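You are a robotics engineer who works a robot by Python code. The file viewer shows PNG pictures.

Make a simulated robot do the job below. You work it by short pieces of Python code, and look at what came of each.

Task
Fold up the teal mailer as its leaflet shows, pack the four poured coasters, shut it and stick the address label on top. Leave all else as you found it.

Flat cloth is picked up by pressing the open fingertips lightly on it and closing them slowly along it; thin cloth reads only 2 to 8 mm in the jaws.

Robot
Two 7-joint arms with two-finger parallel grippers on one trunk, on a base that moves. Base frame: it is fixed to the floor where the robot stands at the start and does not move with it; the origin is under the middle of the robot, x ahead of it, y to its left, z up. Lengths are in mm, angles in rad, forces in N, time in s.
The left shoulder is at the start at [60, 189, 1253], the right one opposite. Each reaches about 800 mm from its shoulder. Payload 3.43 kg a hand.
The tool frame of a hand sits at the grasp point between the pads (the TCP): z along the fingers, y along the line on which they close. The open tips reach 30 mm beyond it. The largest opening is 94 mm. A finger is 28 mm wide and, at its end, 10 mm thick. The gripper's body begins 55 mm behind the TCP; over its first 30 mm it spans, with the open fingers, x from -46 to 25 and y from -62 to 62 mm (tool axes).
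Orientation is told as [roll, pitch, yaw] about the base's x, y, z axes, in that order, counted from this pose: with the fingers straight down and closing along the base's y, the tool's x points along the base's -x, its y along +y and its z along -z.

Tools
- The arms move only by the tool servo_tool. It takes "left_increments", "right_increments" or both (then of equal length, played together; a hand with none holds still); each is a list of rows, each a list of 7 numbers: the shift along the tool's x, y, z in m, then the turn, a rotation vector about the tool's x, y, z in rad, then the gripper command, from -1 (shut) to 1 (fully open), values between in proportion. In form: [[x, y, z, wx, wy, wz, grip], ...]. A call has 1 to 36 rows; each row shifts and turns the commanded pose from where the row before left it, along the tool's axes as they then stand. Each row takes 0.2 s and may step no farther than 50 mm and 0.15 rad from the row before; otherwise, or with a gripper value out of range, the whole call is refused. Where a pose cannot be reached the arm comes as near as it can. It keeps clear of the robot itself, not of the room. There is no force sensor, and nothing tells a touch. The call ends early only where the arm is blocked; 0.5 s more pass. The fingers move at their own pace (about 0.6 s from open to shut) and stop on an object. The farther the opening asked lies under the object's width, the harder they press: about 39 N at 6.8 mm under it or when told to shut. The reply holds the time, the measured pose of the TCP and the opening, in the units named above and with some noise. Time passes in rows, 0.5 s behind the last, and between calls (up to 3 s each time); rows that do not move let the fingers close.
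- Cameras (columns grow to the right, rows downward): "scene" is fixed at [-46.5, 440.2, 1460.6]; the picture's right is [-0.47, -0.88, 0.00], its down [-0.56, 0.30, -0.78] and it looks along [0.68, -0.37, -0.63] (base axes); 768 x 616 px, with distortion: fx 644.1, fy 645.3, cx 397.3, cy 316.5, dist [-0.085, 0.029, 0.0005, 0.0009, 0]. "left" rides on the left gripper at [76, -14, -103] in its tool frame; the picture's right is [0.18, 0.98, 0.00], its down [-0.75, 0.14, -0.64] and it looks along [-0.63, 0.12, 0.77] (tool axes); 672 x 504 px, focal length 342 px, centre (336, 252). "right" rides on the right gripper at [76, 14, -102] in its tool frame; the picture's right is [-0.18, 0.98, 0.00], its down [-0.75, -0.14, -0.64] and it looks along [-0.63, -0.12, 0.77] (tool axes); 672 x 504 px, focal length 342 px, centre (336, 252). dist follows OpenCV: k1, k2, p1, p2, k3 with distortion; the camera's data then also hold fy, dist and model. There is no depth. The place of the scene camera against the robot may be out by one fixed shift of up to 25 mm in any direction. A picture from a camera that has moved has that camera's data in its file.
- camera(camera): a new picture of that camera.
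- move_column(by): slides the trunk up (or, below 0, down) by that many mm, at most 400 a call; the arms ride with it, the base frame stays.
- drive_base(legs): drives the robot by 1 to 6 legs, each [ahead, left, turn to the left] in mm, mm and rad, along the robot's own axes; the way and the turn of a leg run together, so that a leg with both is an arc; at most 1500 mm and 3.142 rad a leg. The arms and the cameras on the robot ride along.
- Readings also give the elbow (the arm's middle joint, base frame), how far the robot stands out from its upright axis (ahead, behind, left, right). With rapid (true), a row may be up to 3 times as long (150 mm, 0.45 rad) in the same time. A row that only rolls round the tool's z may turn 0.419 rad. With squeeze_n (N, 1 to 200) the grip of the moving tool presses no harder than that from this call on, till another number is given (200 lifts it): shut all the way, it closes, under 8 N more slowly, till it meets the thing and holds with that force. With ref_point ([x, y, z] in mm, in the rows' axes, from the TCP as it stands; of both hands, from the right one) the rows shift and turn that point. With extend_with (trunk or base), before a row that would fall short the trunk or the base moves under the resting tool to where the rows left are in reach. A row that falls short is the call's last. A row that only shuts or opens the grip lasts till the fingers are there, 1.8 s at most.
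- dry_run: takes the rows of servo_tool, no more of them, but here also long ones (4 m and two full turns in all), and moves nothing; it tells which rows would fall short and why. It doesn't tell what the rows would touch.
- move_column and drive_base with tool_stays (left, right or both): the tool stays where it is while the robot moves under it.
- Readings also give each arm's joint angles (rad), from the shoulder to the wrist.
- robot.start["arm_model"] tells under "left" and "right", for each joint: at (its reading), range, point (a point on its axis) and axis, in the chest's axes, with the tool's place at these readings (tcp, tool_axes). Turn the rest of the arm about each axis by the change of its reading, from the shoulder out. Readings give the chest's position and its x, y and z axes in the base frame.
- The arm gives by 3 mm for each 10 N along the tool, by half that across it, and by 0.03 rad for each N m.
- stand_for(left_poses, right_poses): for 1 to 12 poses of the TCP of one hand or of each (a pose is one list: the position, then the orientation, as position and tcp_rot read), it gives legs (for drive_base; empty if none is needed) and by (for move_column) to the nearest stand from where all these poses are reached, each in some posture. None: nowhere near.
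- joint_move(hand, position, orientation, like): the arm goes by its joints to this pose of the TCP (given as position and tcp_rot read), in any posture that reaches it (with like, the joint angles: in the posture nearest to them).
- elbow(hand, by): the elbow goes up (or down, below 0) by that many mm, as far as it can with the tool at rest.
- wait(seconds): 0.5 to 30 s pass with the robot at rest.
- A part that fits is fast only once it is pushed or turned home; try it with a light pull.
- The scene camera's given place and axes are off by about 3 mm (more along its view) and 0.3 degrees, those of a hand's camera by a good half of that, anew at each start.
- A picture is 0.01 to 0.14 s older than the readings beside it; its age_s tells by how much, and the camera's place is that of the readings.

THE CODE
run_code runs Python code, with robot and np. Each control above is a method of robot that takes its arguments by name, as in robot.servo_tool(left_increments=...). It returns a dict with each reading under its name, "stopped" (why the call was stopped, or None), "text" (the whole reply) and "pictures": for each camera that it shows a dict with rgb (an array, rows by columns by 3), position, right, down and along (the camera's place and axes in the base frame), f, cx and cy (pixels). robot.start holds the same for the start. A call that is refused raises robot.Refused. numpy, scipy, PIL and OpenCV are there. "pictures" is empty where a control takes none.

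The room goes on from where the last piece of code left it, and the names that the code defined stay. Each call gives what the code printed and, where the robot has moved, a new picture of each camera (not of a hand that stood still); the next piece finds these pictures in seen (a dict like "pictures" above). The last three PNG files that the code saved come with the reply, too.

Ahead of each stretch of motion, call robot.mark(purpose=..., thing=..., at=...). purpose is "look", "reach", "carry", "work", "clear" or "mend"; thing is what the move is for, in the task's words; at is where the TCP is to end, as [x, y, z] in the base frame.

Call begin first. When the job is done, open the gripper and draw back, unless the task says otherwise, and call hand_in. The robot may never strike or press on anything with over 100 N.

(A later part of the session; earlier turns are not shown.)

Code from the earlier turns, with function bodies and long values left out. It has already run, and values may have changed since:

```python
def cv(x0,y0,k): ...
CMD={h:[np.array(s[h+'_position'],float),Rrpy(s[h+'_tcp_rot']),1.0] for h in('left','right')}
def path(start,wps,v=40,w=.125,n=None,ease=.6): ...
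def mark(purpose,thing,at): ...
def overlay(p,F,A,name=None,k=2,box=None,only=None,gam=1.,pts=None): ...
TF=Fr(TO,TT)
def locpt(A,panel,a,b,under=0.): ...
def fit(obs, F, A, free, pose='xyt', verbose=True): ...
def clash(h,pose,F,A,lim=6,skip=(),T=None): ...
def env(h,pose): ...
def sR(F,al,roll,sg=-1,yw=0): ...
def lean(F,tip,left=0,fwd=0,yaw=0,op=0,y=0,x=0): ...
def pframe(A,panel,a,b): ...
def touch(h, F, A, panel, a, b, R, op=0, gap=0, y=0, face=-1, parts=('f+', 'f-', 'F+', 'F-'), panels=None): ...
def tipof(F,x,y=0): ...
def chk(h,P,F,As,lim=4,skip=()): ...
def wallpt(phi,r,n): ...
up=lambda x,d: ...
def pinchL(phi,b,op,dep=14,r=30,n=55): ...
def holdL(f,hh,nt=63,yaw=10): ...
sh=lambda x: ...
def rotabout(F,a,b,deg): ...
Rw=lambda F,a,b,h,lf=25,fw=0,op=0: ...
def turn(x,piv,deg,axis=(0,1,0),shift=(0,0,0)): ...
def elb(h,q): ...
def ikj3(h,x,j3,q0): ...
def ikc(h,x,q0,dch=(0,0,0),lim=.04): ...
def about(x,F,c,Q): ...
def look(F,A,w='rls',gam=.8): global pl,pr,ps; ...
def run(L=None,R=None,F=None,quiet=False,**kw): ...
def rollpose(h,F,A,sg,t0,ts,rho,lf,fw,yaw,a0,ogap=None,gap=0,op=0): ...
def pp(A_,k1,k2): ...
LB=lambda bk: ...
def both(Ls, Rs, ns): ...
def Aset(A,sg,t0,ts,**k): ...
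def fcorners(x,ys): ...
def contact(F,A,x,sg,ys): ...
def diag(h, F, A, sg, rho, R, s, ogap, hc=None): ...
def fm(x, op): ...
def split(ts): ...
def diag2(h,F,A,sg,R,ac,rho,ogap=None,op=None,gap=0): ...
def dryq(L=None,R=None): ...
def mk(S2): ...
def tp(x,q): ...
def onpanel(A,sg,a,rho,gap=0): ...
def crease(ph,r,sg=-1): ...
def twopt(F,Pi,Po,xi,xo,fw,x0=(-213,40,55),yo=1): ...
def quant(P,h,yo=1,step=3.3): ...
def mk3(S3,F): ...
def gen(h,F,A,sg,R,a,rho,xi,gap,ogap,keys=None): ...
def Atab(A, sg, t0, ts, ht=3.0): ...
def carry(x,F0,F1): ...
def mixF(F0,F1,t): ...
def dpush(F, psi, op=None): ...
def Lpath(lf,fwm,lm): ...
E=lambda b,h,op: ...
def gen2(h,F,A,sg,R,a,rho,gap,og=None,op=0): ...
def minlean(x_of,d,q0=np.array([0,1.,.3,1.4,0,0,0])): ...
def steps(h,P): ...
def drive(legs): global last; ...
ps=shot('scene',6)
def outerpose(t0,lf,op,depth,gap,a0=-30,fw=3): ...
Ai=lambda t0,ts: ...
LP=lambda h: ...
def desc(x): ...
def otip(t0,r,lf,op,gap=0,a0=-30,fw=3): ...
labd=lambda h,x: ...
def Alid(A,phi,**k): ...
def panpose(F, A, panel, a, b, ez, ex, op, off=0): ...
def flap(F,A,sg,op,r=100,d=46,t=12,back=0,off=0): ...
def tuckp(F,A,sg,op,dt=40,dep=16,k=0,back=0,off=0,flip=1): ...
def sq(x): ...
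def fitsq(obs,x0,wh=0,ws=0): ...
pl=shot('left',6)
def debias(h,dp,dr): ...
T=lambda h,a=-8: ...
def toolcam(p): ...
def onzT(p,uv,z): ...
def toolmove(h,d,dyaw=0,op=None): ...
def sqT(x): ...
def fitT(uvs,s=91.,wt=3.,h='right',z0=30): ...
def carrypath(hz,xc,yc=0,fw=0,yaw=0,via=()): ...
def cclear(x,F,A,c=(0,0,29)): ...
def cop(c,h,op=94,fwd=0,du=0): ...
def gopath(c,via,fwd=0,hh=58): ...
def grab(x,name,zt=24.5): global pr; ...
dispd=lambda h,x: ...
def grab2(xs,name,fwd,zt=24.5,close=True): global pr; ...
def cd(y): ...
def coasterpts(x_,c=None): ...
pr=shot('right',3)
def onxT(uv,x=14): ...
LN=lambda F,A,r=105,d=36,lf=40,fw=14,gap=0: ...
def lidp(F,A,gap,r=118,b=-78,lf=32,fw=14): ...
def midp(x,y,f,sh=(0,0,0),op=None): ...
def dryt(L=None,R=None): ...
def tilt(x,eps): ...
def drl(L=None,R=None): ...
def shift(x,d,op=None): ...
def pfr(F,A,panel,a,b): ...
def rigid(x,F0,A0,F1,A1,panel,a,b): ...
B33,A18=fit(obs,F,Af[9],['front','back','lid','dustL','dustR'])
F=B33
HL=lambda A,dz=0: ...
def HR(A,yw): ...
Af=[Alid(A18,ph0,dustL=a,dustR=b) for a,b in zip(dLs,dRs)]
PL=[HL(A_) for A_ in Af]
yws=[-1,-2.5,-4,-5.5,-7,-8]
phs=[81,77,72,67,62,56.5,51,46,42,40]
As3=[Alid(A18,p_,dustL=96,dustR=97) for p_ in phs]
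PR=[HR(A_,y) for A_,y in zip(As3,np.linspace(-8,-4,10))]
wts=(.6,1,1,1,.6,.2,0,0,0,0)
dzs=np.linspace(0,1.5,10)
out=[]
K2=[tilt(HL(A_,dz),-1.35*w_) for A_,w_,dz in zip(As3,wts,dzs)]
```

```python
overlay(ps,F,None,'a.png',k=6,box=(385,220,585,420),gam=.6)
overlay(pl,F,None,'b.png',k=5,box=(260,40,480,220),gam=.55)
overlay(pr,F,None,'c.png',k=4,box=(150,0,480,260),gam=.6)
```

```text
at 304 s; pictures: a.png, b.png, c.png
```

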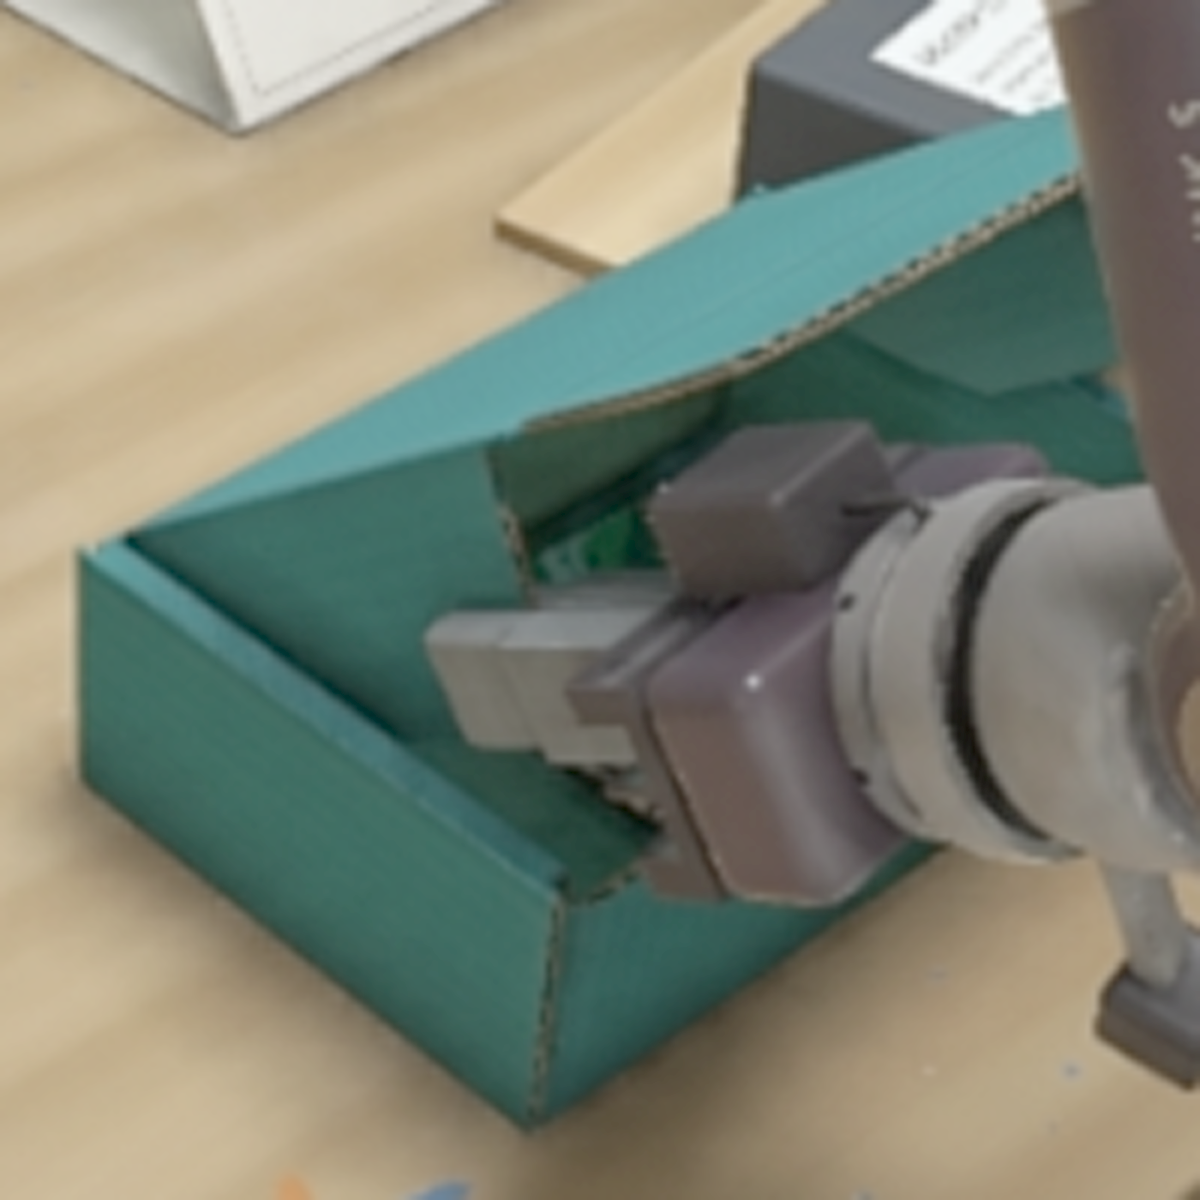

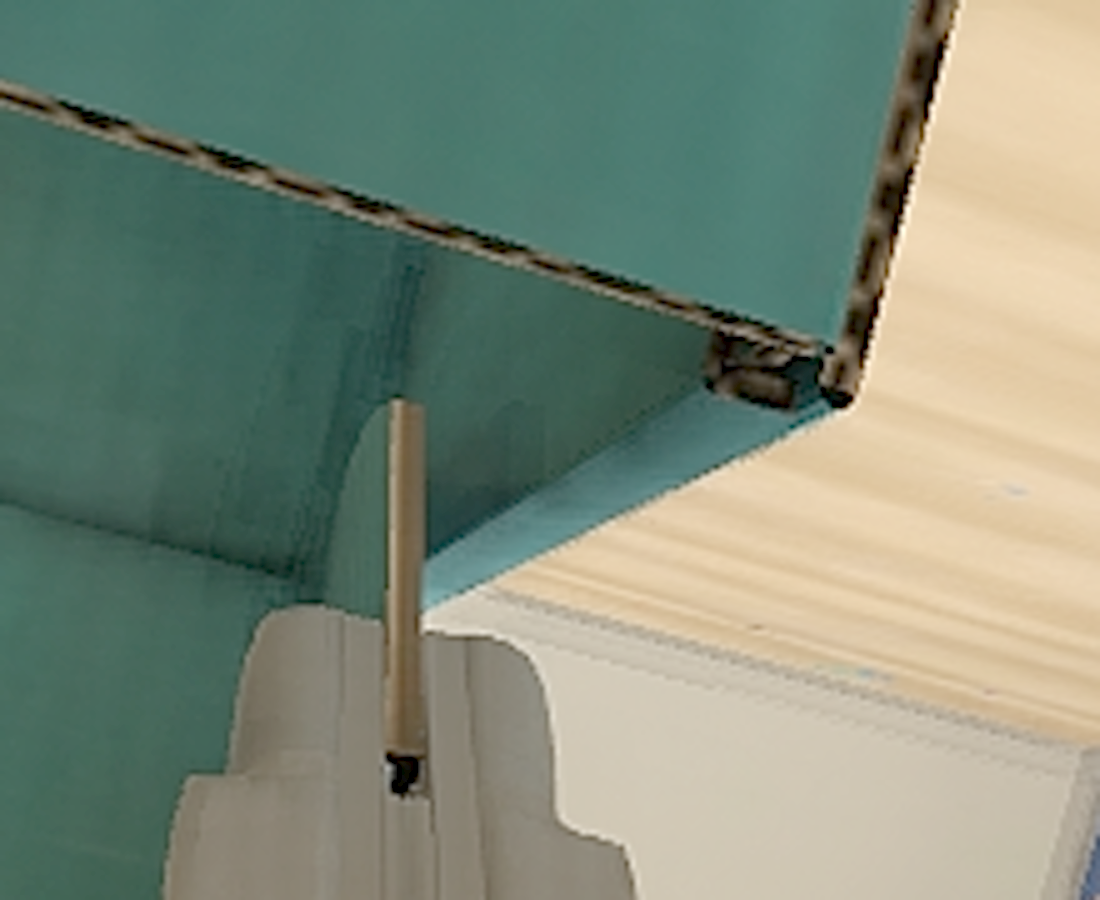

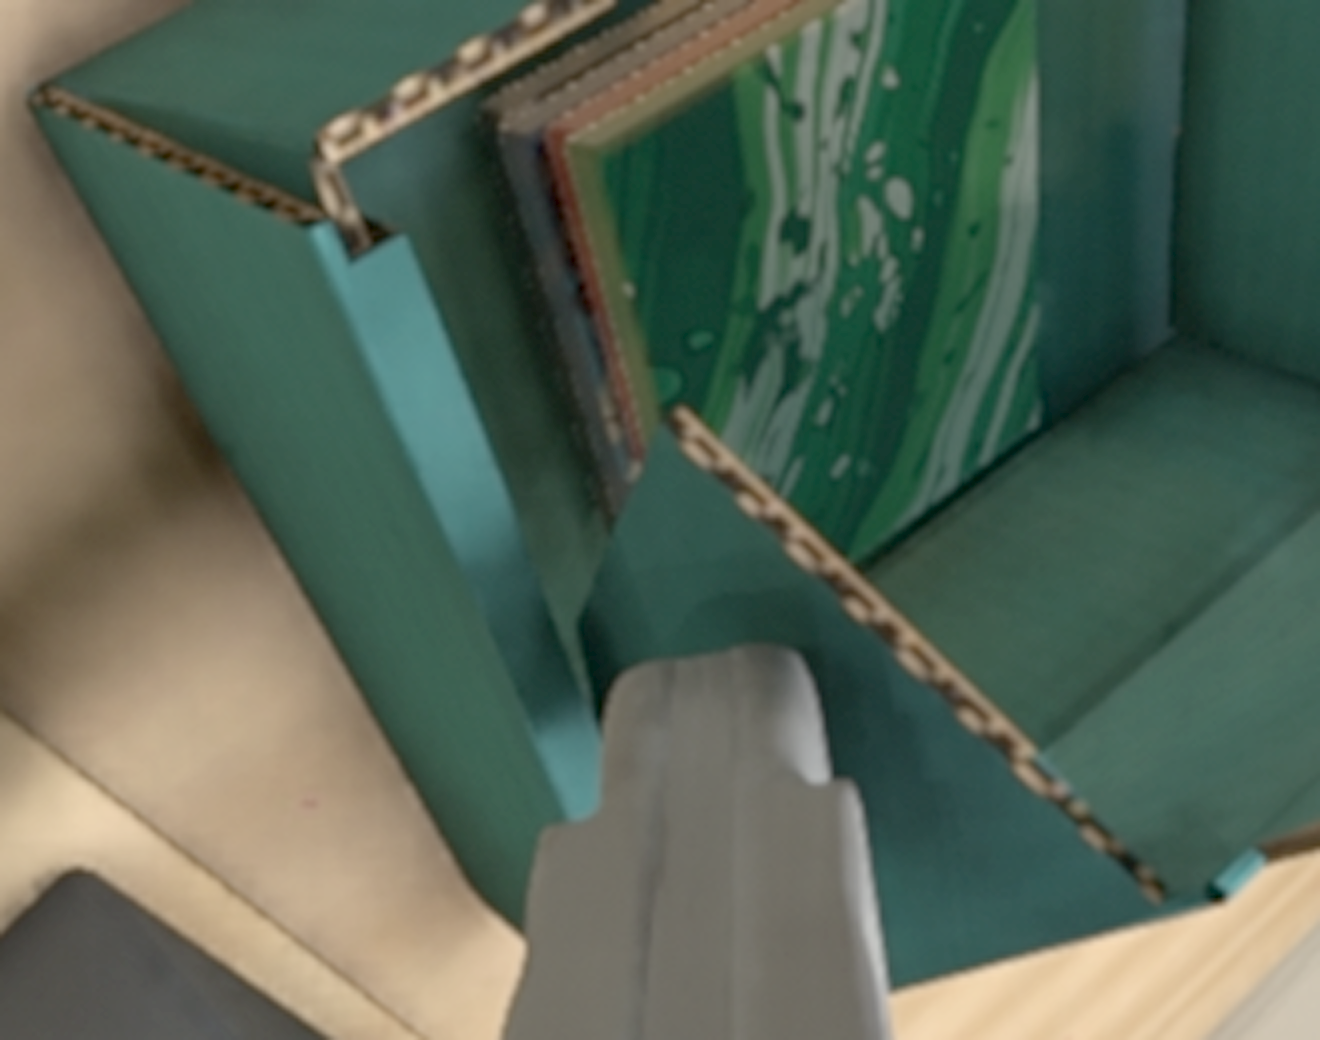

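```python
ca_=cv(385,220,6);cb_=cv(260,40,5);cc_=cv(150,0,4)
obs=[(ps,'outL',-77.5,118,ca_(530,1130)),(ps,'outL',77.5,118,ca_(84,778)),(ps,'outL',77.5,191,ca_(84,553)),(ps,'front',-149.5,116,ca_(570,898)),(ps,'dustL',290,107,ca_(492,445)),(ps,'lid',149,107,ca_(130,535)),(ps,'dustR',214,-171,ca_(990,396)),
 (pl,'outL',-77.5,191,cb_(838,395)),(pl,'inL',-74,198,cb_(718,380)),(pl,'front',-149.5,116,cb_(826,355)),(pl,'dustL',214,171,cb_(407,402)),(pl,'dustL',268,171,cb_(404,755)),
 (pr,'outR',-77.5,-118,cc_(38,100)),(pr,'outR',-77.5,-191,cc_(322,224)),(pr,'front',-149.5,-116,cc_(324,148)),(pr,'inR',-74,-198,cc_(393,236)),(pr,'outR',77.5,-118,cc_(472,882)),(pr,'dustR',268,-171,cc_(673,410)),(pr,'dustR',214,-171,cc_(579,620)),(pr,'dustR',290,-107,cc_(1160,893)),(pr,'lid',297,-108,cc_(1220,890))]
_,_=fit(obs,F,As3[-1],['front','back','lid','dustL','dustR'],pose='all')
B34,A19=fit(obs,F,As3[-1],['front','back','lid','dustL','dustR'])
print(TF.inv(B34.p(0,0,0)),np.degrees(B34.th-TF.th))
for pn,a,b in(('dustR',214,-171),('dustR',190,-156),('dustL',214,171),('dustL',190,156)): print(pn,locpt(A19,pn,a,b))
overlay(pr,B34,A19,'c.png',k=4,box=(150,0,480,260),gam=.6,only=['dustR','rollR','outR','front','lid']);overlay(ps,B34,A19,'a.png',k=6,box=(385,220,585,420),gam=.6)
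```

```text
shift [12.9  3.8 -1.9] rot [ 0.2 -0.4  0.9] {'front': np.float64(84.4), 'back': np.float64(92.4), 'lid': np.float64(47.6), 'dustL': np.float64(96.7), 'dustR': np.float64(92.8)} res [ 0.1  0.4  0.1 -0.6  0.5 -1.4  2.4  1.5 -1.  -0.3  0.9  0.   2.2  0.2
 -1.7 -1.2 -1.5 -1.8  2.5  1.3  0.3  0.6 -0.2 -0.6  0.7 -1.9  2.4 -0.
 -0.2  0.9  2.8 -2.4  2.1  1.4 -1.2 -0.2  0.7 -1.9  0.8  1.4 -4.1  0.4]
shift [10.2  3.3 -0. ] rot [-0.  -0.   1.5] {'front': np.float64(84.4), 'back': np.float64(91.6), 'lid': np.float64(49.2), 'dustL': np.float64(96.5), 'dustR': np.float64(93.1)} res [ 3.   0.6  1.6  0.4  1.8 -0.7  5.2  1.4  1.   0.6  1.6  0.4  2.4 -0.3
 -1.7  2.  -2.3  1.3  2.4  4.4  0.6  0.2 -0.3 -1.1 -1.1 -3.   2.7  0.4
 -0.2  0.7  3.5 -2.3  3.   1.1 -1.1  0.1  1.7 -1.2  2.3  1.6 -2.6  0.6]
[ 186.6 -471.1    0. ] -0.2880727270328136
dustR [ -16.8 -103.6   66.9]
dustR [  11.3 -104.4   63.3]
dustL [-16.6  99.7  67.1]
dustL [ 11.4 101.4  63.5]
at 304 s; pictures: c.png, a.png
```

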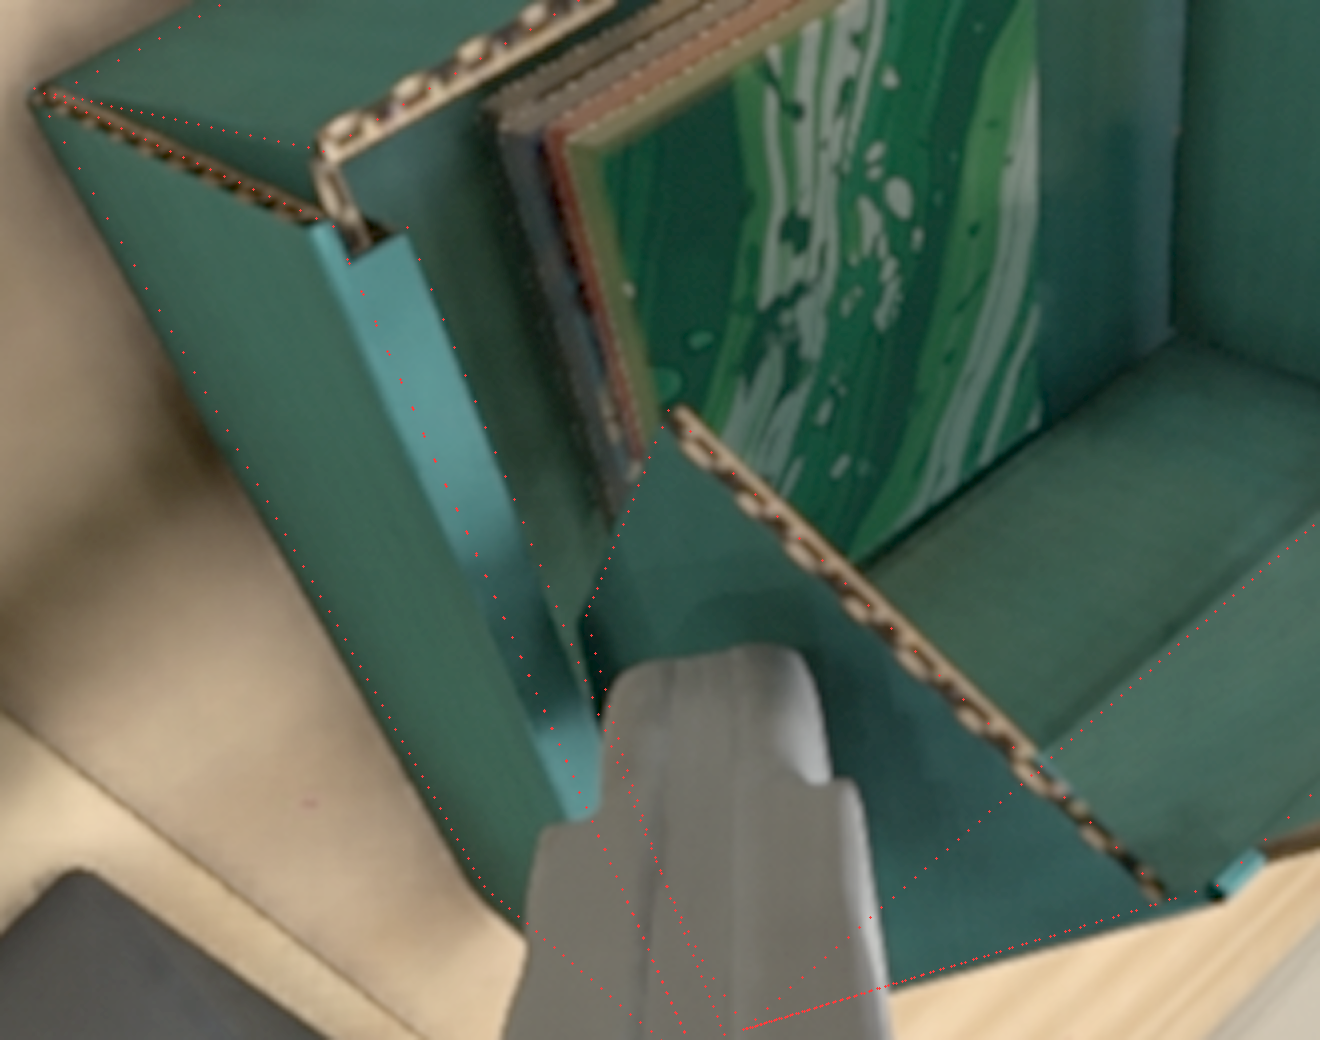

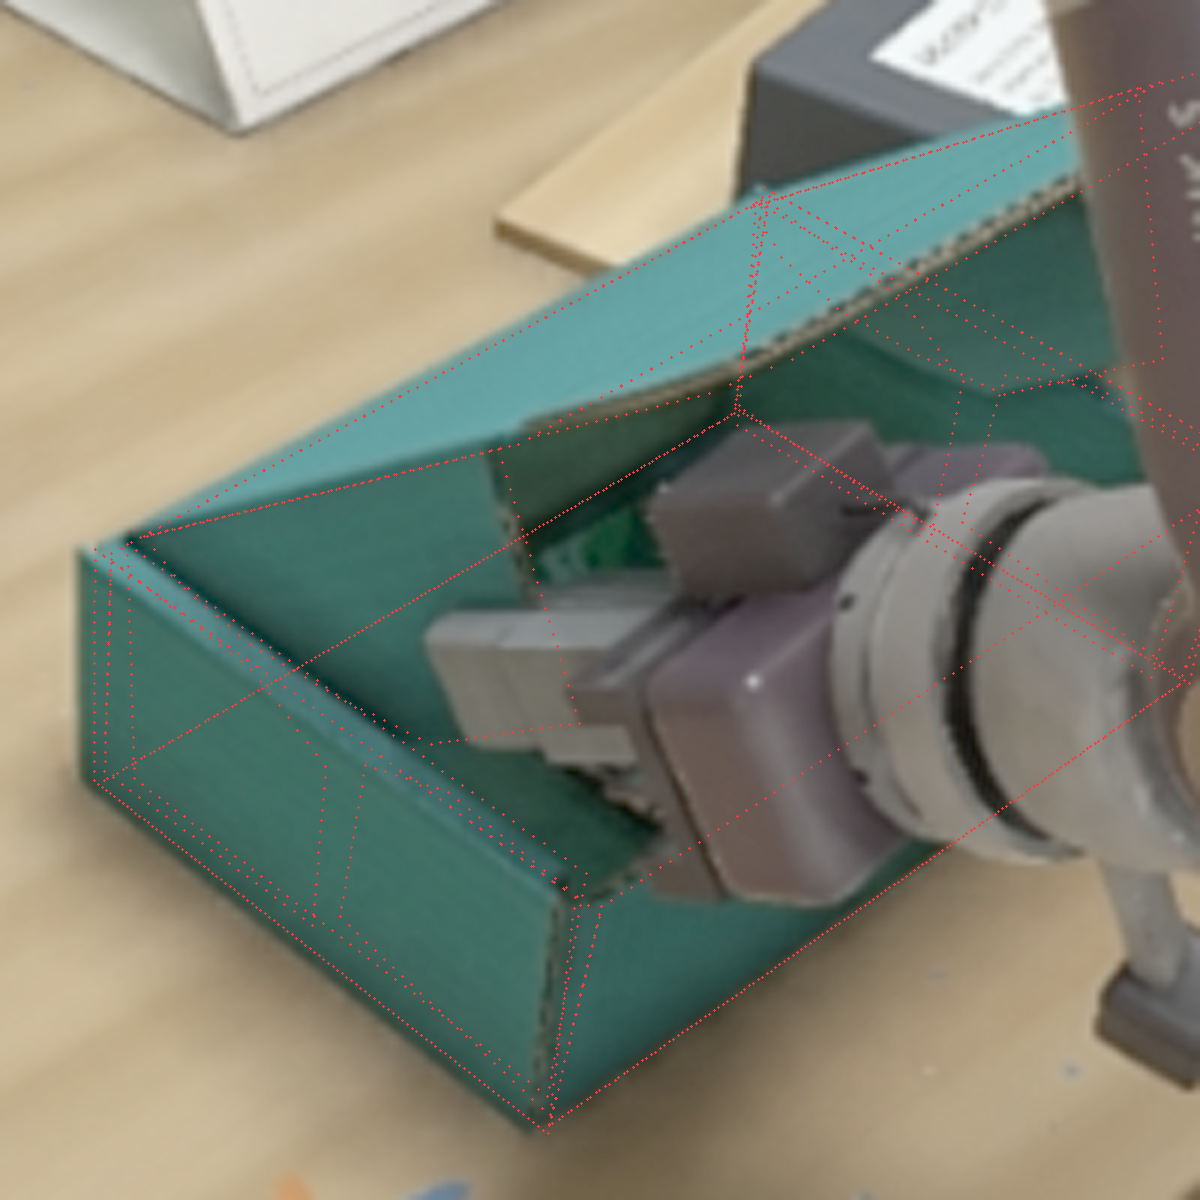

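```python
F=B34;A20={**A19,'dustL':88.5,'dustR':88.5};print(180-A19['back']-A19['lid'])
R0=tuple(CMD['right']);L0=tuple(CMD['left'])
def lidp(F,A,gap,r=112,b=-80,lf=32,fw=4): return touch('right',F,A,'lid',149+r,b,F.rot(-2,fw,lf),op=0,gap=gap)
Rt=lidp(F,A20,-1)
Rk=[shift(R0,(2,-11,6)),midp(R0,Rt,.6,(10,-30,20)),shift(Rt,(8,-10,14)),shift(Rt,(3,-1,4)),Rt]
PR=path(R0,Rk,v=16,w=.1)
for x in PR: print('R',tipof(F,x),clash('right',x,F,A20,lim=8),labd('right',x))
At=[{**A20,'tuck':t_} for t_ in(0,24,48,72,95)]+[Alid({**A20,'tuck':95},ph) for ph in(32,26,22)]
KT=[tuckp(F,A_,1,0,dt=39,dep=18) for A_ in At]
Tpre=tuckp(F,At[0],1,40,dt=39,dep=18,back=34)
Lo=shift(L0,(0,3.5,0),24);Lb=(Lo[0]-Lo[1][:,2]*37,Lo[1],Lo[2])
Lm=[midp(Lb,Tpre,.22,(-4,30,-2)),midp(Lb,Tpre,.6,(0,32,0))]
PT=[shift(L0,(0,2,0),16),Lo]+path(Lo,[Lb]+Lm+[Tpre],v=30,w=.135);PT=quant(PT,'left',0)
for x in PT: print('L',tipof(F,x),round((x[2]+1)*47),clash('left',x,F,A20,lim=6),env('left',x),'wr',TF.inv(x[0]-x[1][:,2]*255).round(0))
print(steps('right',PR),steps('left',PT),drl(R=PR),'|',drl(L=PT+KT))
```

```text
39.17763702436941
R [ -25. -121.  117.] [('f+', 'dustR', 4)] 70
R [ -22. -125.  124.] [] 76
R [ -14. -126.  138.] [] 85
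R [  -7. -125.  152.] [] 94
R [  -5. -120.  159.] [] 103
R [  -3. -104.  164.] [('f-', 'lid', 8)] 118
R [ -1. -89. 165.] [] 128
R [ -5. -81. 156.] [('f+', 'lid', 5), ('f-', 'lid', 4)] 122
R [ -9. -80. 151.] [('f+', 'lid', 1), ('f-', 'lid', 0)] 118
L [-30. 103. 101.] 16 [('f+', 'dustL', 1), ('F+', 'dustL', 3)] (77, 245, 378) wr [ -85. -373.  251.]
L [-30. 105. 101.] 24 [] (77, 246, 377) wr [ -85. -371.  251.]
L [-43. 103. 109.] 24 [('f+', 'dustL', 5)] (95, 250, 384) wr [ -98. -372.  259.]
L [-61. 104. 120.] 24 [] (106, 256, 392) wr [-117. -372.  270.]
L [-67. 110. 126.] 24 [] (112, 266, 386) wr [-132. -342.  257.]
L [-69. 123. 129.] 24 [] (116, 281, 370) wr [-140. -303.  241.]
L [-68. 135. 133.] 24 [] (119, 293, 354) wr [-140. -264.  226.]
L [-67. 140. 138.] 28 [] (122, 297, 344) wr [-136. -233.  213.]
L [-66. 143. 143.] 28 [] (65, 302, 330) wr [-128. -204.  201.]
L [-65. 145. 148.] 28 [] (64, 307, 317) wr [-117. -175.  190.]
L [-65. 147. 153.] 28 [] (54, 312, 304) wr [-101. -149.  182.]
L [-66. 147. 158.] 32 [] (54, 314, 290) wr [ -83. -126.  175.]
L [-67. 146. 164.] 32 [] (55, 316, 276) wr [ -61. -106.  170.]
L [-68. 143. 169.] 32 [] (58, 317, 263) wr [-38. -89. 167.]
L [-69. 140. 174.] 32 [] (61, 317, 251) wr [-11. -76. 167.]
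L [-70. 137. 178.] 37 [] (67, 315, 224) wr [ 18. -67. 169.]
L [-70. 132. 183.] 37 [] (75, 314, 194) wr [ 49. -62. 174.]
L [-71. 127. 188.] 37 [] (85, 311, 166) wr [ 80. -61. 182.]
L [-71. 123. 192.] 37 [] (95, 308, 147) wr [105. -63. 189.]
L [-71. 120. 194.] 40 [] (100, 307, 140) wr [118. -66. 194.]
(np.float64(17.6), np.float64(0.049)) (np.float64(21.6), np.float64(0.137)) every row is in reach | every row is in reach
at 304 s; pictures: scene
```

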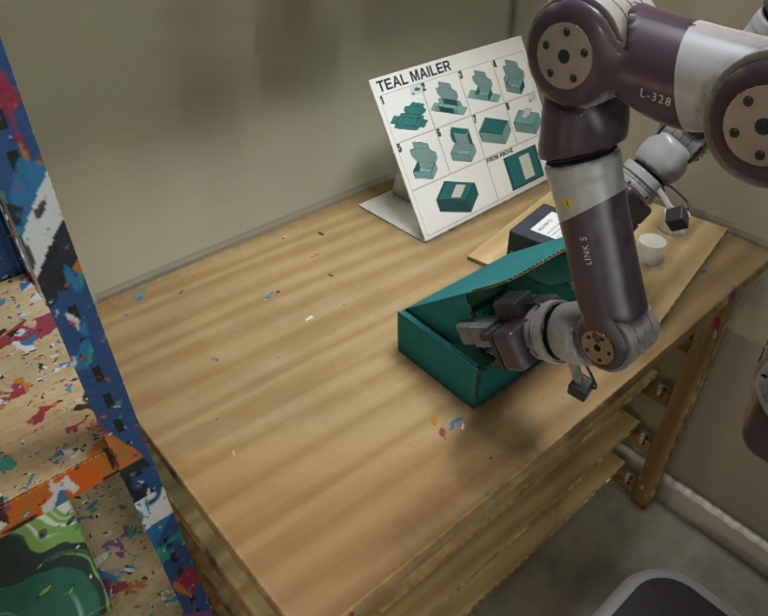

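```python
PL=[rigid(L0,F,A19,F,{**A19,'dustL':d_},'dustL',249,153) for d_ in(93.5,90.5)]
print(drl(L=PL,R=PR))
mark('work','lid of the teal mailer',PR[-1][0])
run(L=PL,R=PR,F=F)
look(F,A20,'rs')
```

```text
every row is in reach
left at [-58.9 107.  118. ] err [-3.1  1.4  1.6] rot err mrad [-10.9  -7.8  -3.3] open 1.7 q [0.09, 0.87, 0.47, 2.26, -0.08, -1.48, -0.03]
right at [ -8.9 -97.3 181.2] err [ 1.9 -1.5  4.7] rot err mrad [ -5.7 -10.    1. ] open 0.0 q [-0.2, 0.38, 0.79, 1.32, 0.92, 0.66, -0.48]
at 306 s; pictures: scene, right, left, b.png, a.png
```

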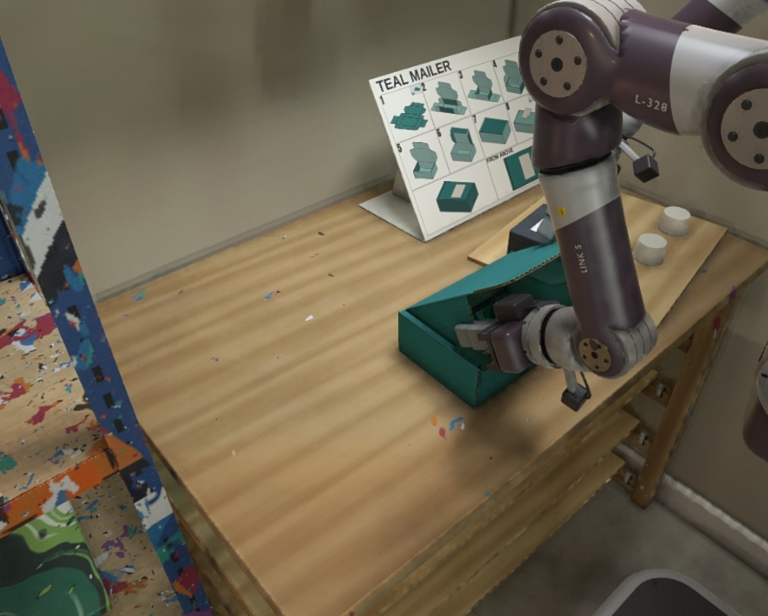

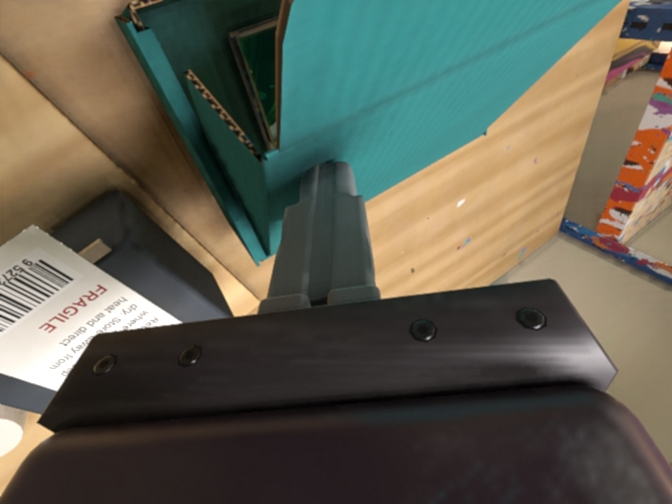

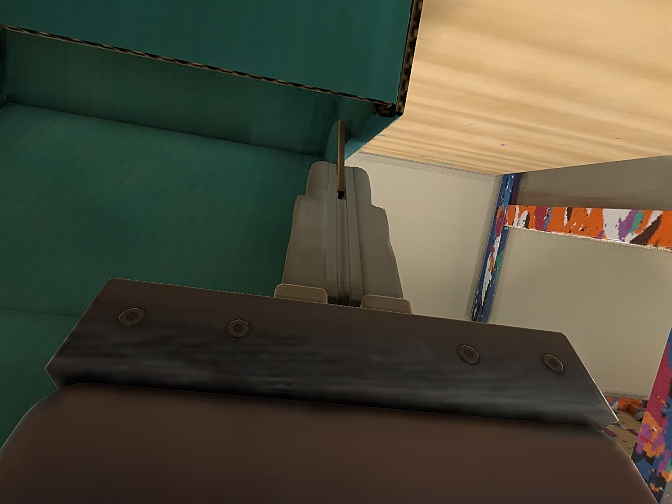

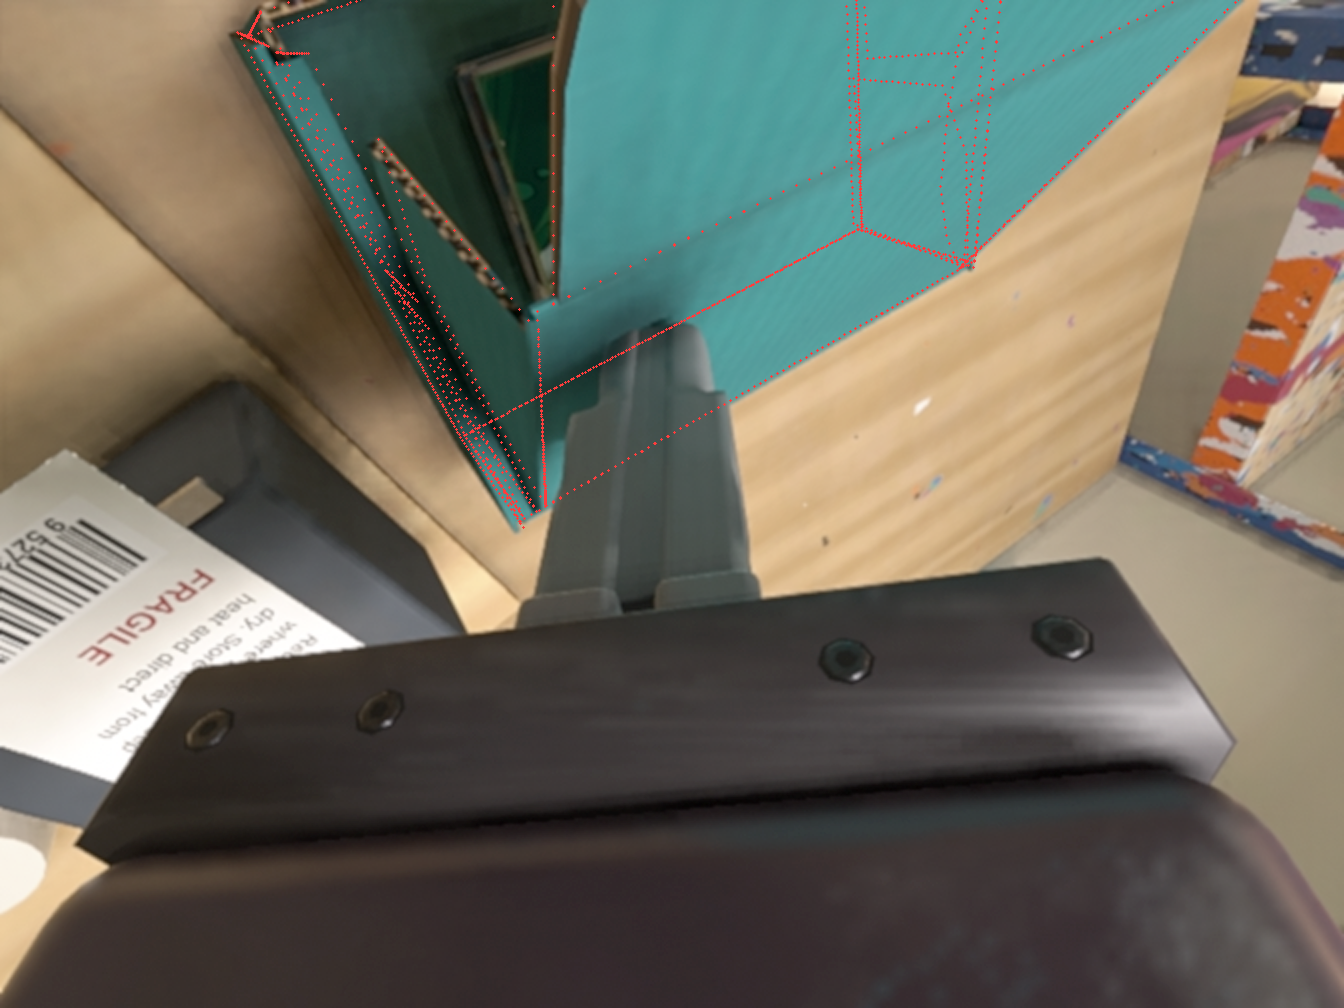

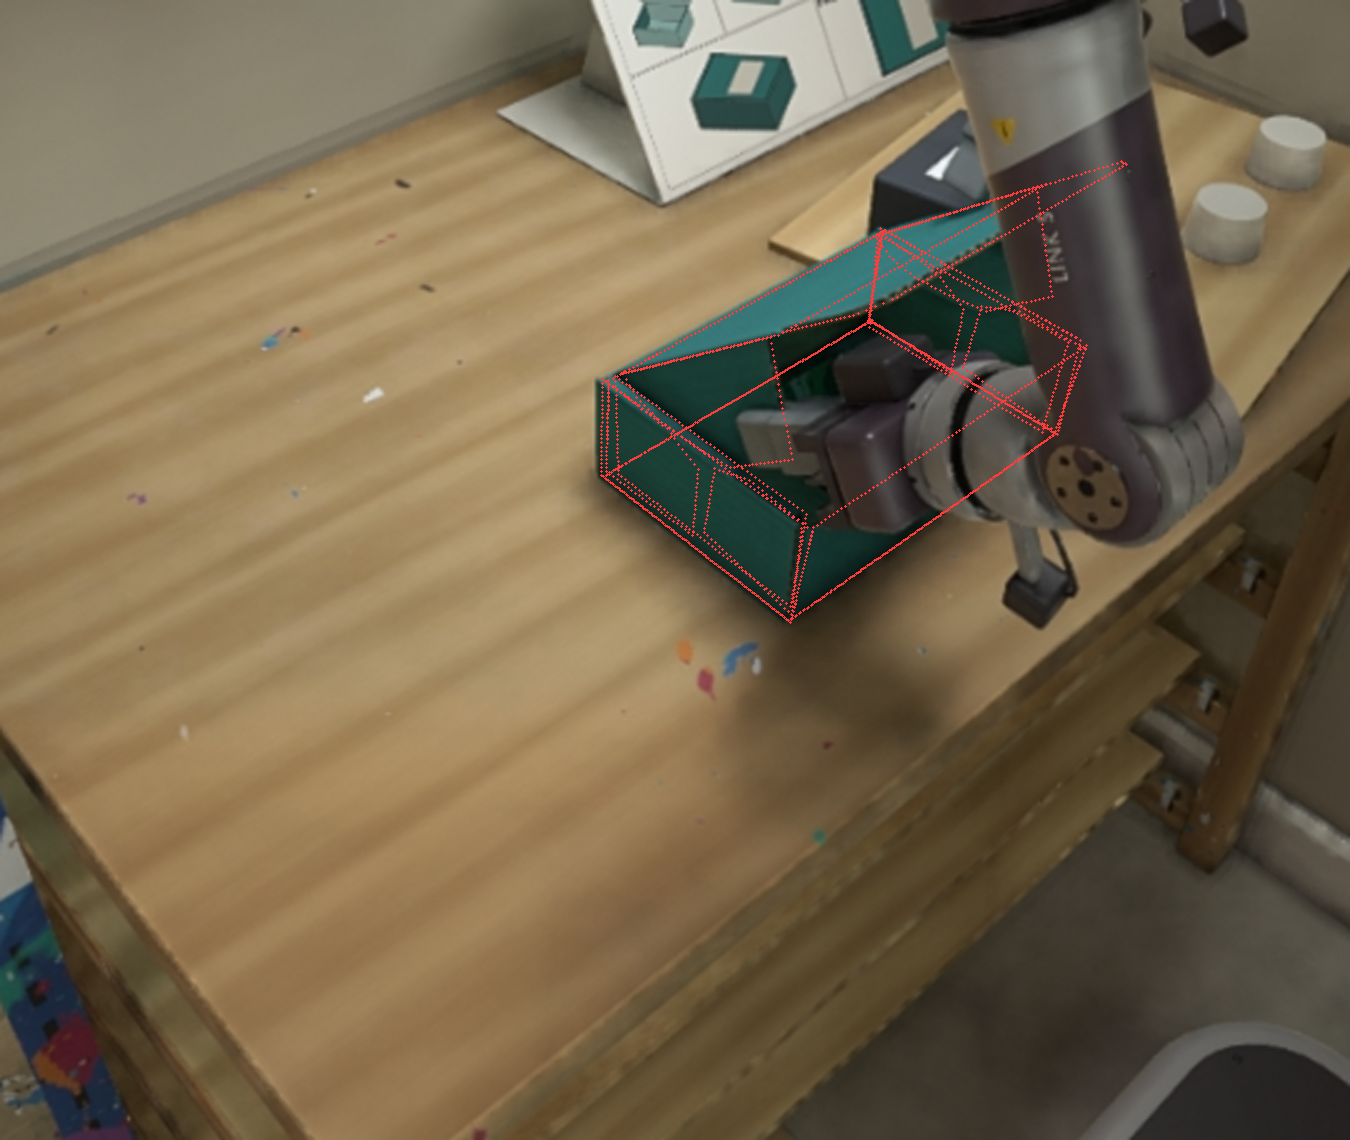

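```python
L0=tuple(CMD['left']);A21=Alid({**A20,'tuck':-2},37.8)
Tpre=tuckp(F,A21,1,40,dt=39,dep=18,back=34)
Lo=shift(L0,(0,0,0),20);Lb=(Lo[0]-Lo[1][:,2]*37,Lo[1],Lo[2])
Lm=[midp(Lb,Tpre,.22,(-4,27,-3)),midp(Lb,Tpre,.6,(0,30,0))]
PT=[Lo]+path(Lo,[Lb]+Lm+[Tpre],v=30,w=.138);PT=quant(PT,'left',0)
for x in PT: print('L',tipof(F,x),round((x[2]+1)*47),clash('left',x,F,A21,lim=6))
d=drl(L=PT);print(steps('left',PT),d);assert 'every row' in d
mark('reach','tuck flap of the teal mailer',PT[-1][0])
run(L=PT,F=F)
look(F,A21,'rls')
```

```text
L [-30. 106. 101.] 20 []
L [-43. 105. 109.] 20 []
L [-62. 106. 120.] 20 []
L [-67. 112. 125.] 20 []
L [-69. 125. 128.] 20 []
L [-68. 135. 132.] 24 []
L [-67. 139. 137.] 24 []
L [-67. 142. 142.] 24 []
L [-66. 144. 148.] 28 []
L [-67. 146. 154.] 28 []
L [-68. 145. 160.] 28 []
L [-69. 143. 165.] 33 []
L [-70. 140. 170.] 33 []
L [-71. 137. 176.] 33 []
L [-72. 133. 181.] 37 []
L [-72. 127. 185.] 37 []
L [-73. 123. 189.] 37 []
L [-73. 120. 191.] 37 []
(np.float64(21.5), np.float64(0.142)) every row is in reach
left at [-73.9 152.7 190.5] err [-1.   2.7 -0.5] rot err mrad [-7.  12.4 -5.8] open 36.7 q [0.64, 1.2, 0.2, 1.35, -2.18, -1.82, -0.55]
right at [-11.  -94.9 177. ] err [-0.1  0.9  0.5] rot err mrad [-3.4 -4.1  0.1] open 0.0 q [-0.2, 0.38, 0.8, 1.31, 0.93, 0.66, -0.5]
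at 311 s; pictures: scene, right, left, b.png, c.png, a.png
```

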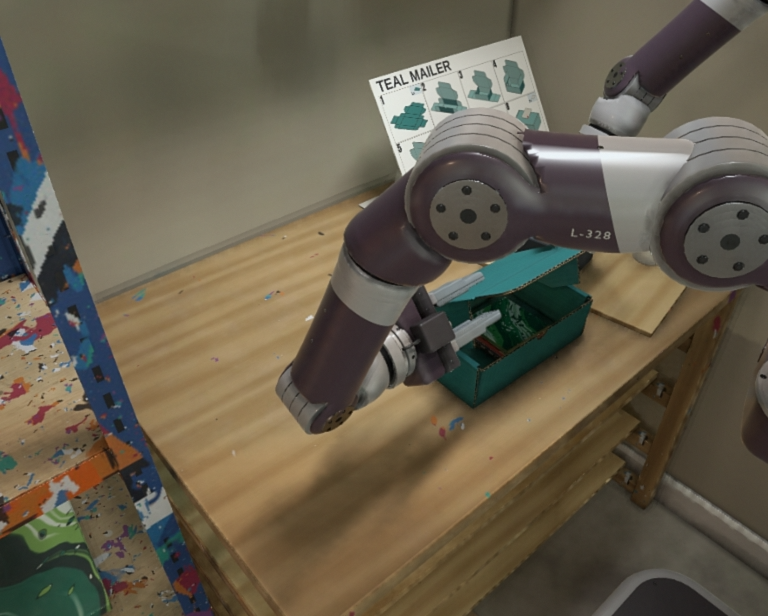

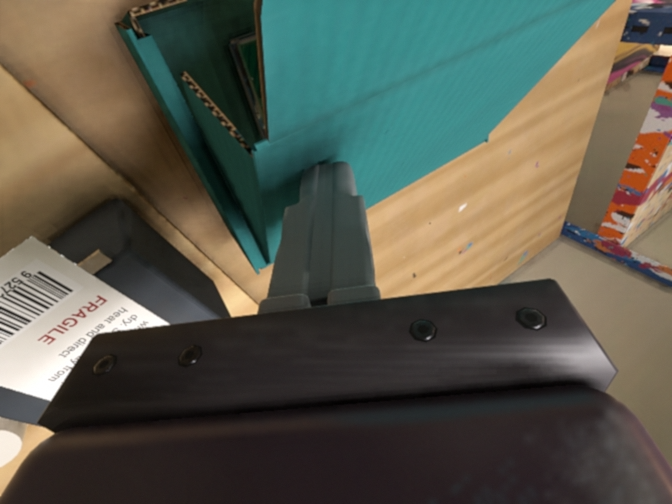

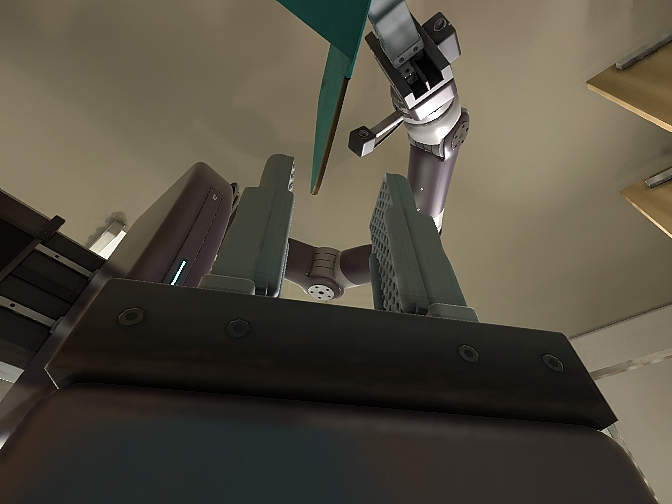

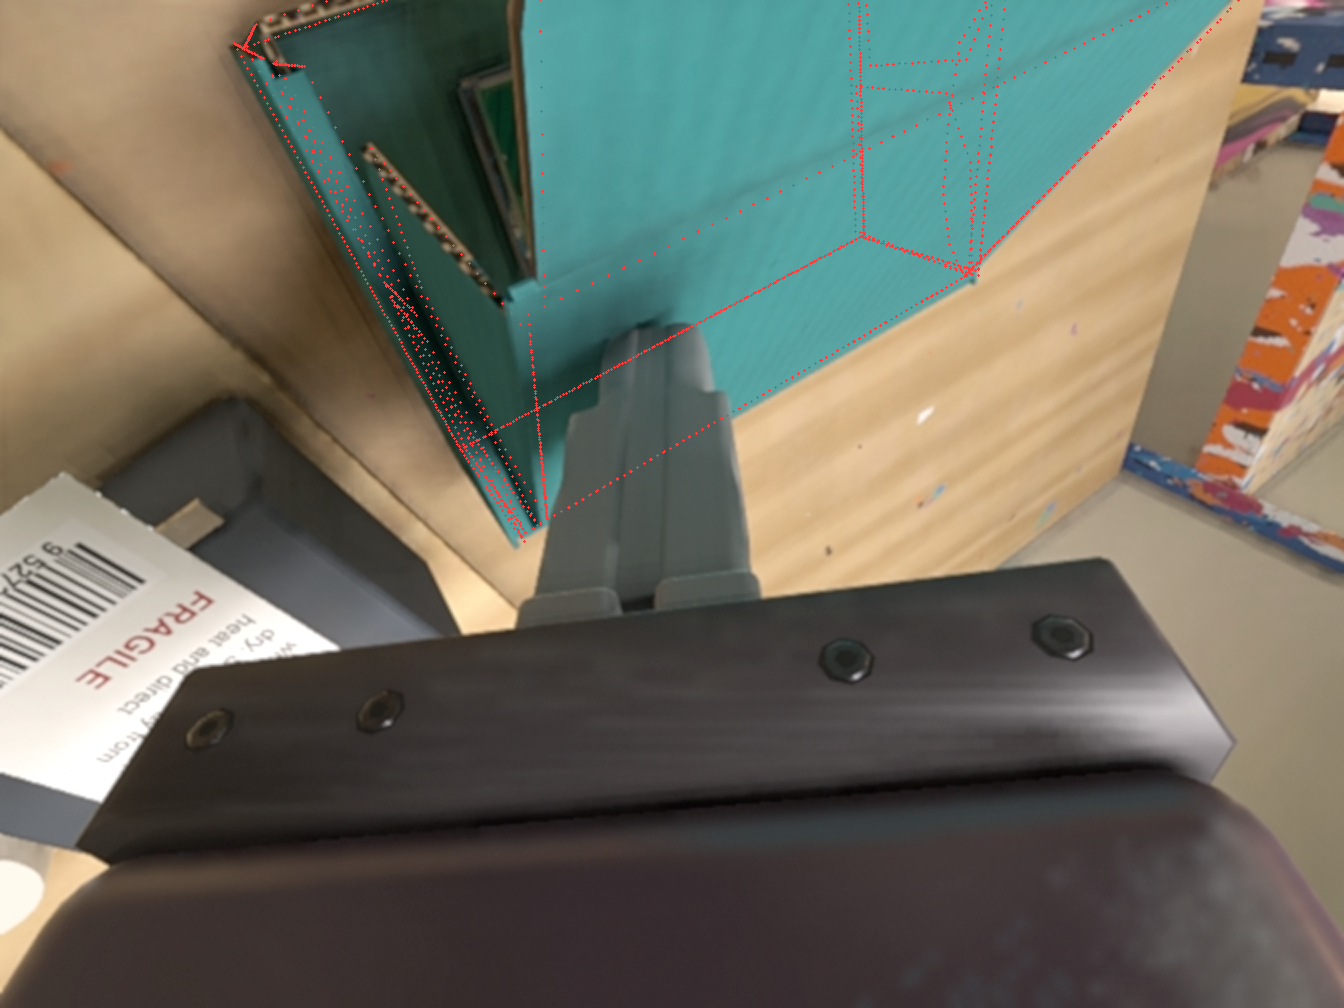

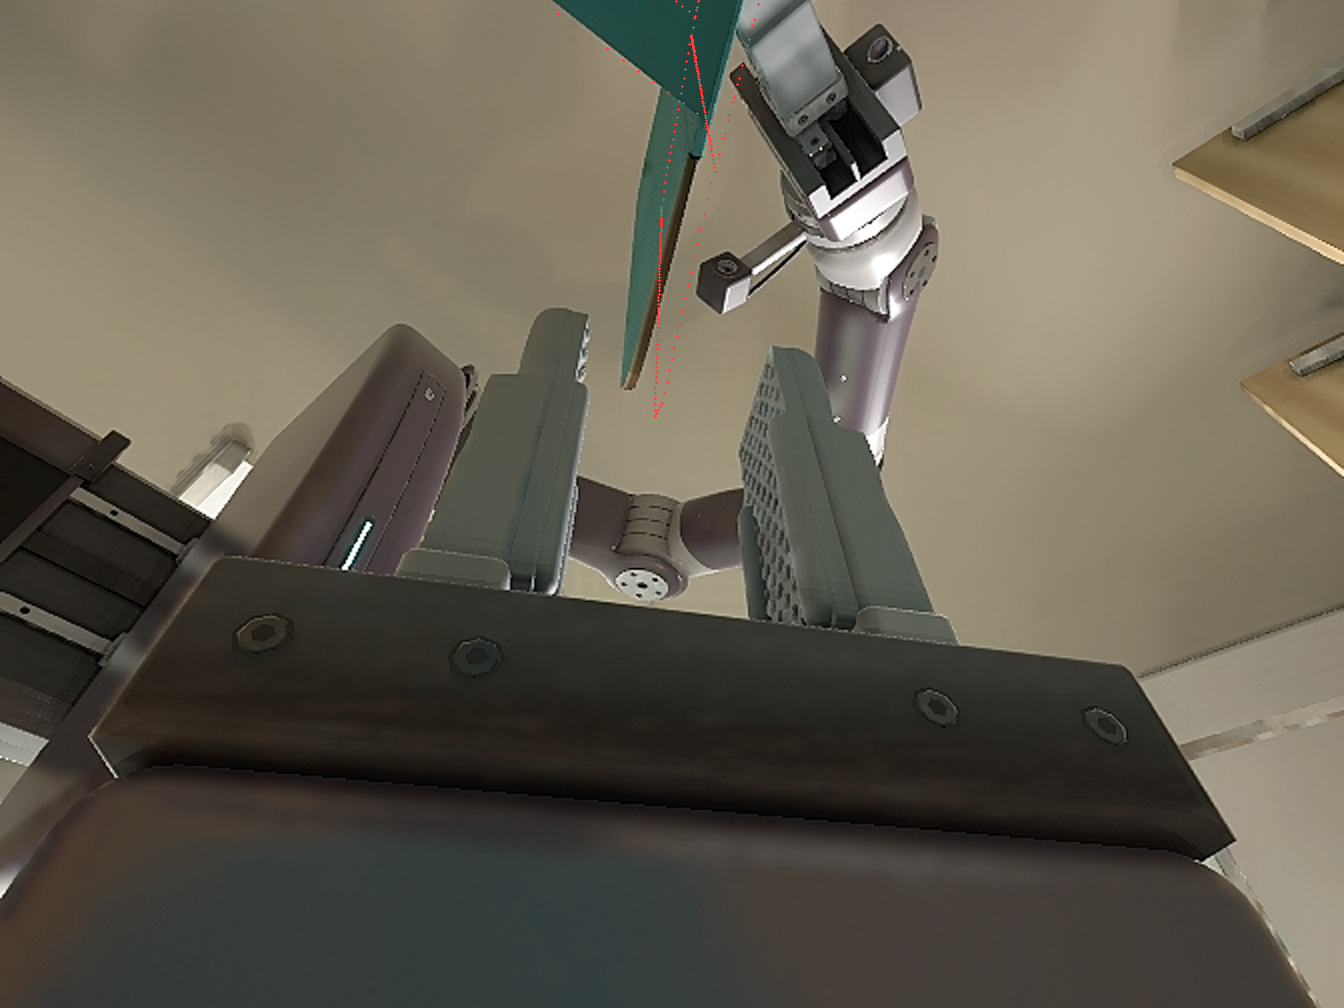

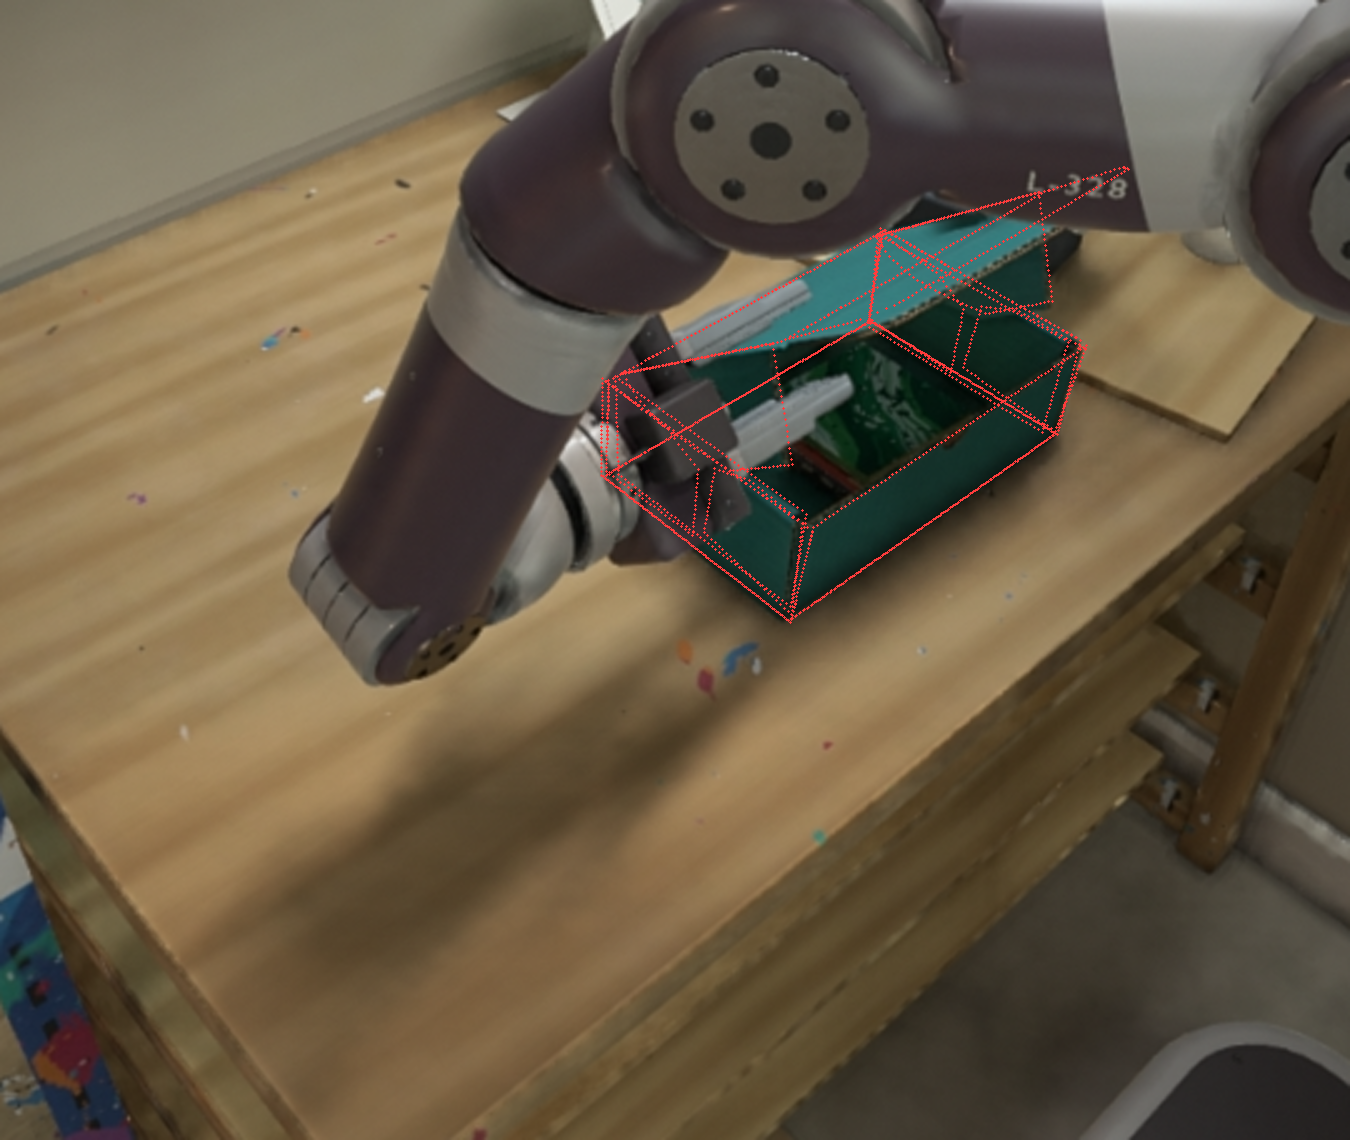

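```python
overlay(pl,F,None,'b.png',k=6,box=(260,0,410,210),gam=.6)
overlay(pr,F,None,'c.png',k=4,box=(100,0,420,290),gam=.6)
overlay(ps,F,None,'a.png',k=6,box=(420,220,620,420),gam=.6)
```

```text
at 311 s; pictures: b.png, c.png, a.png
```

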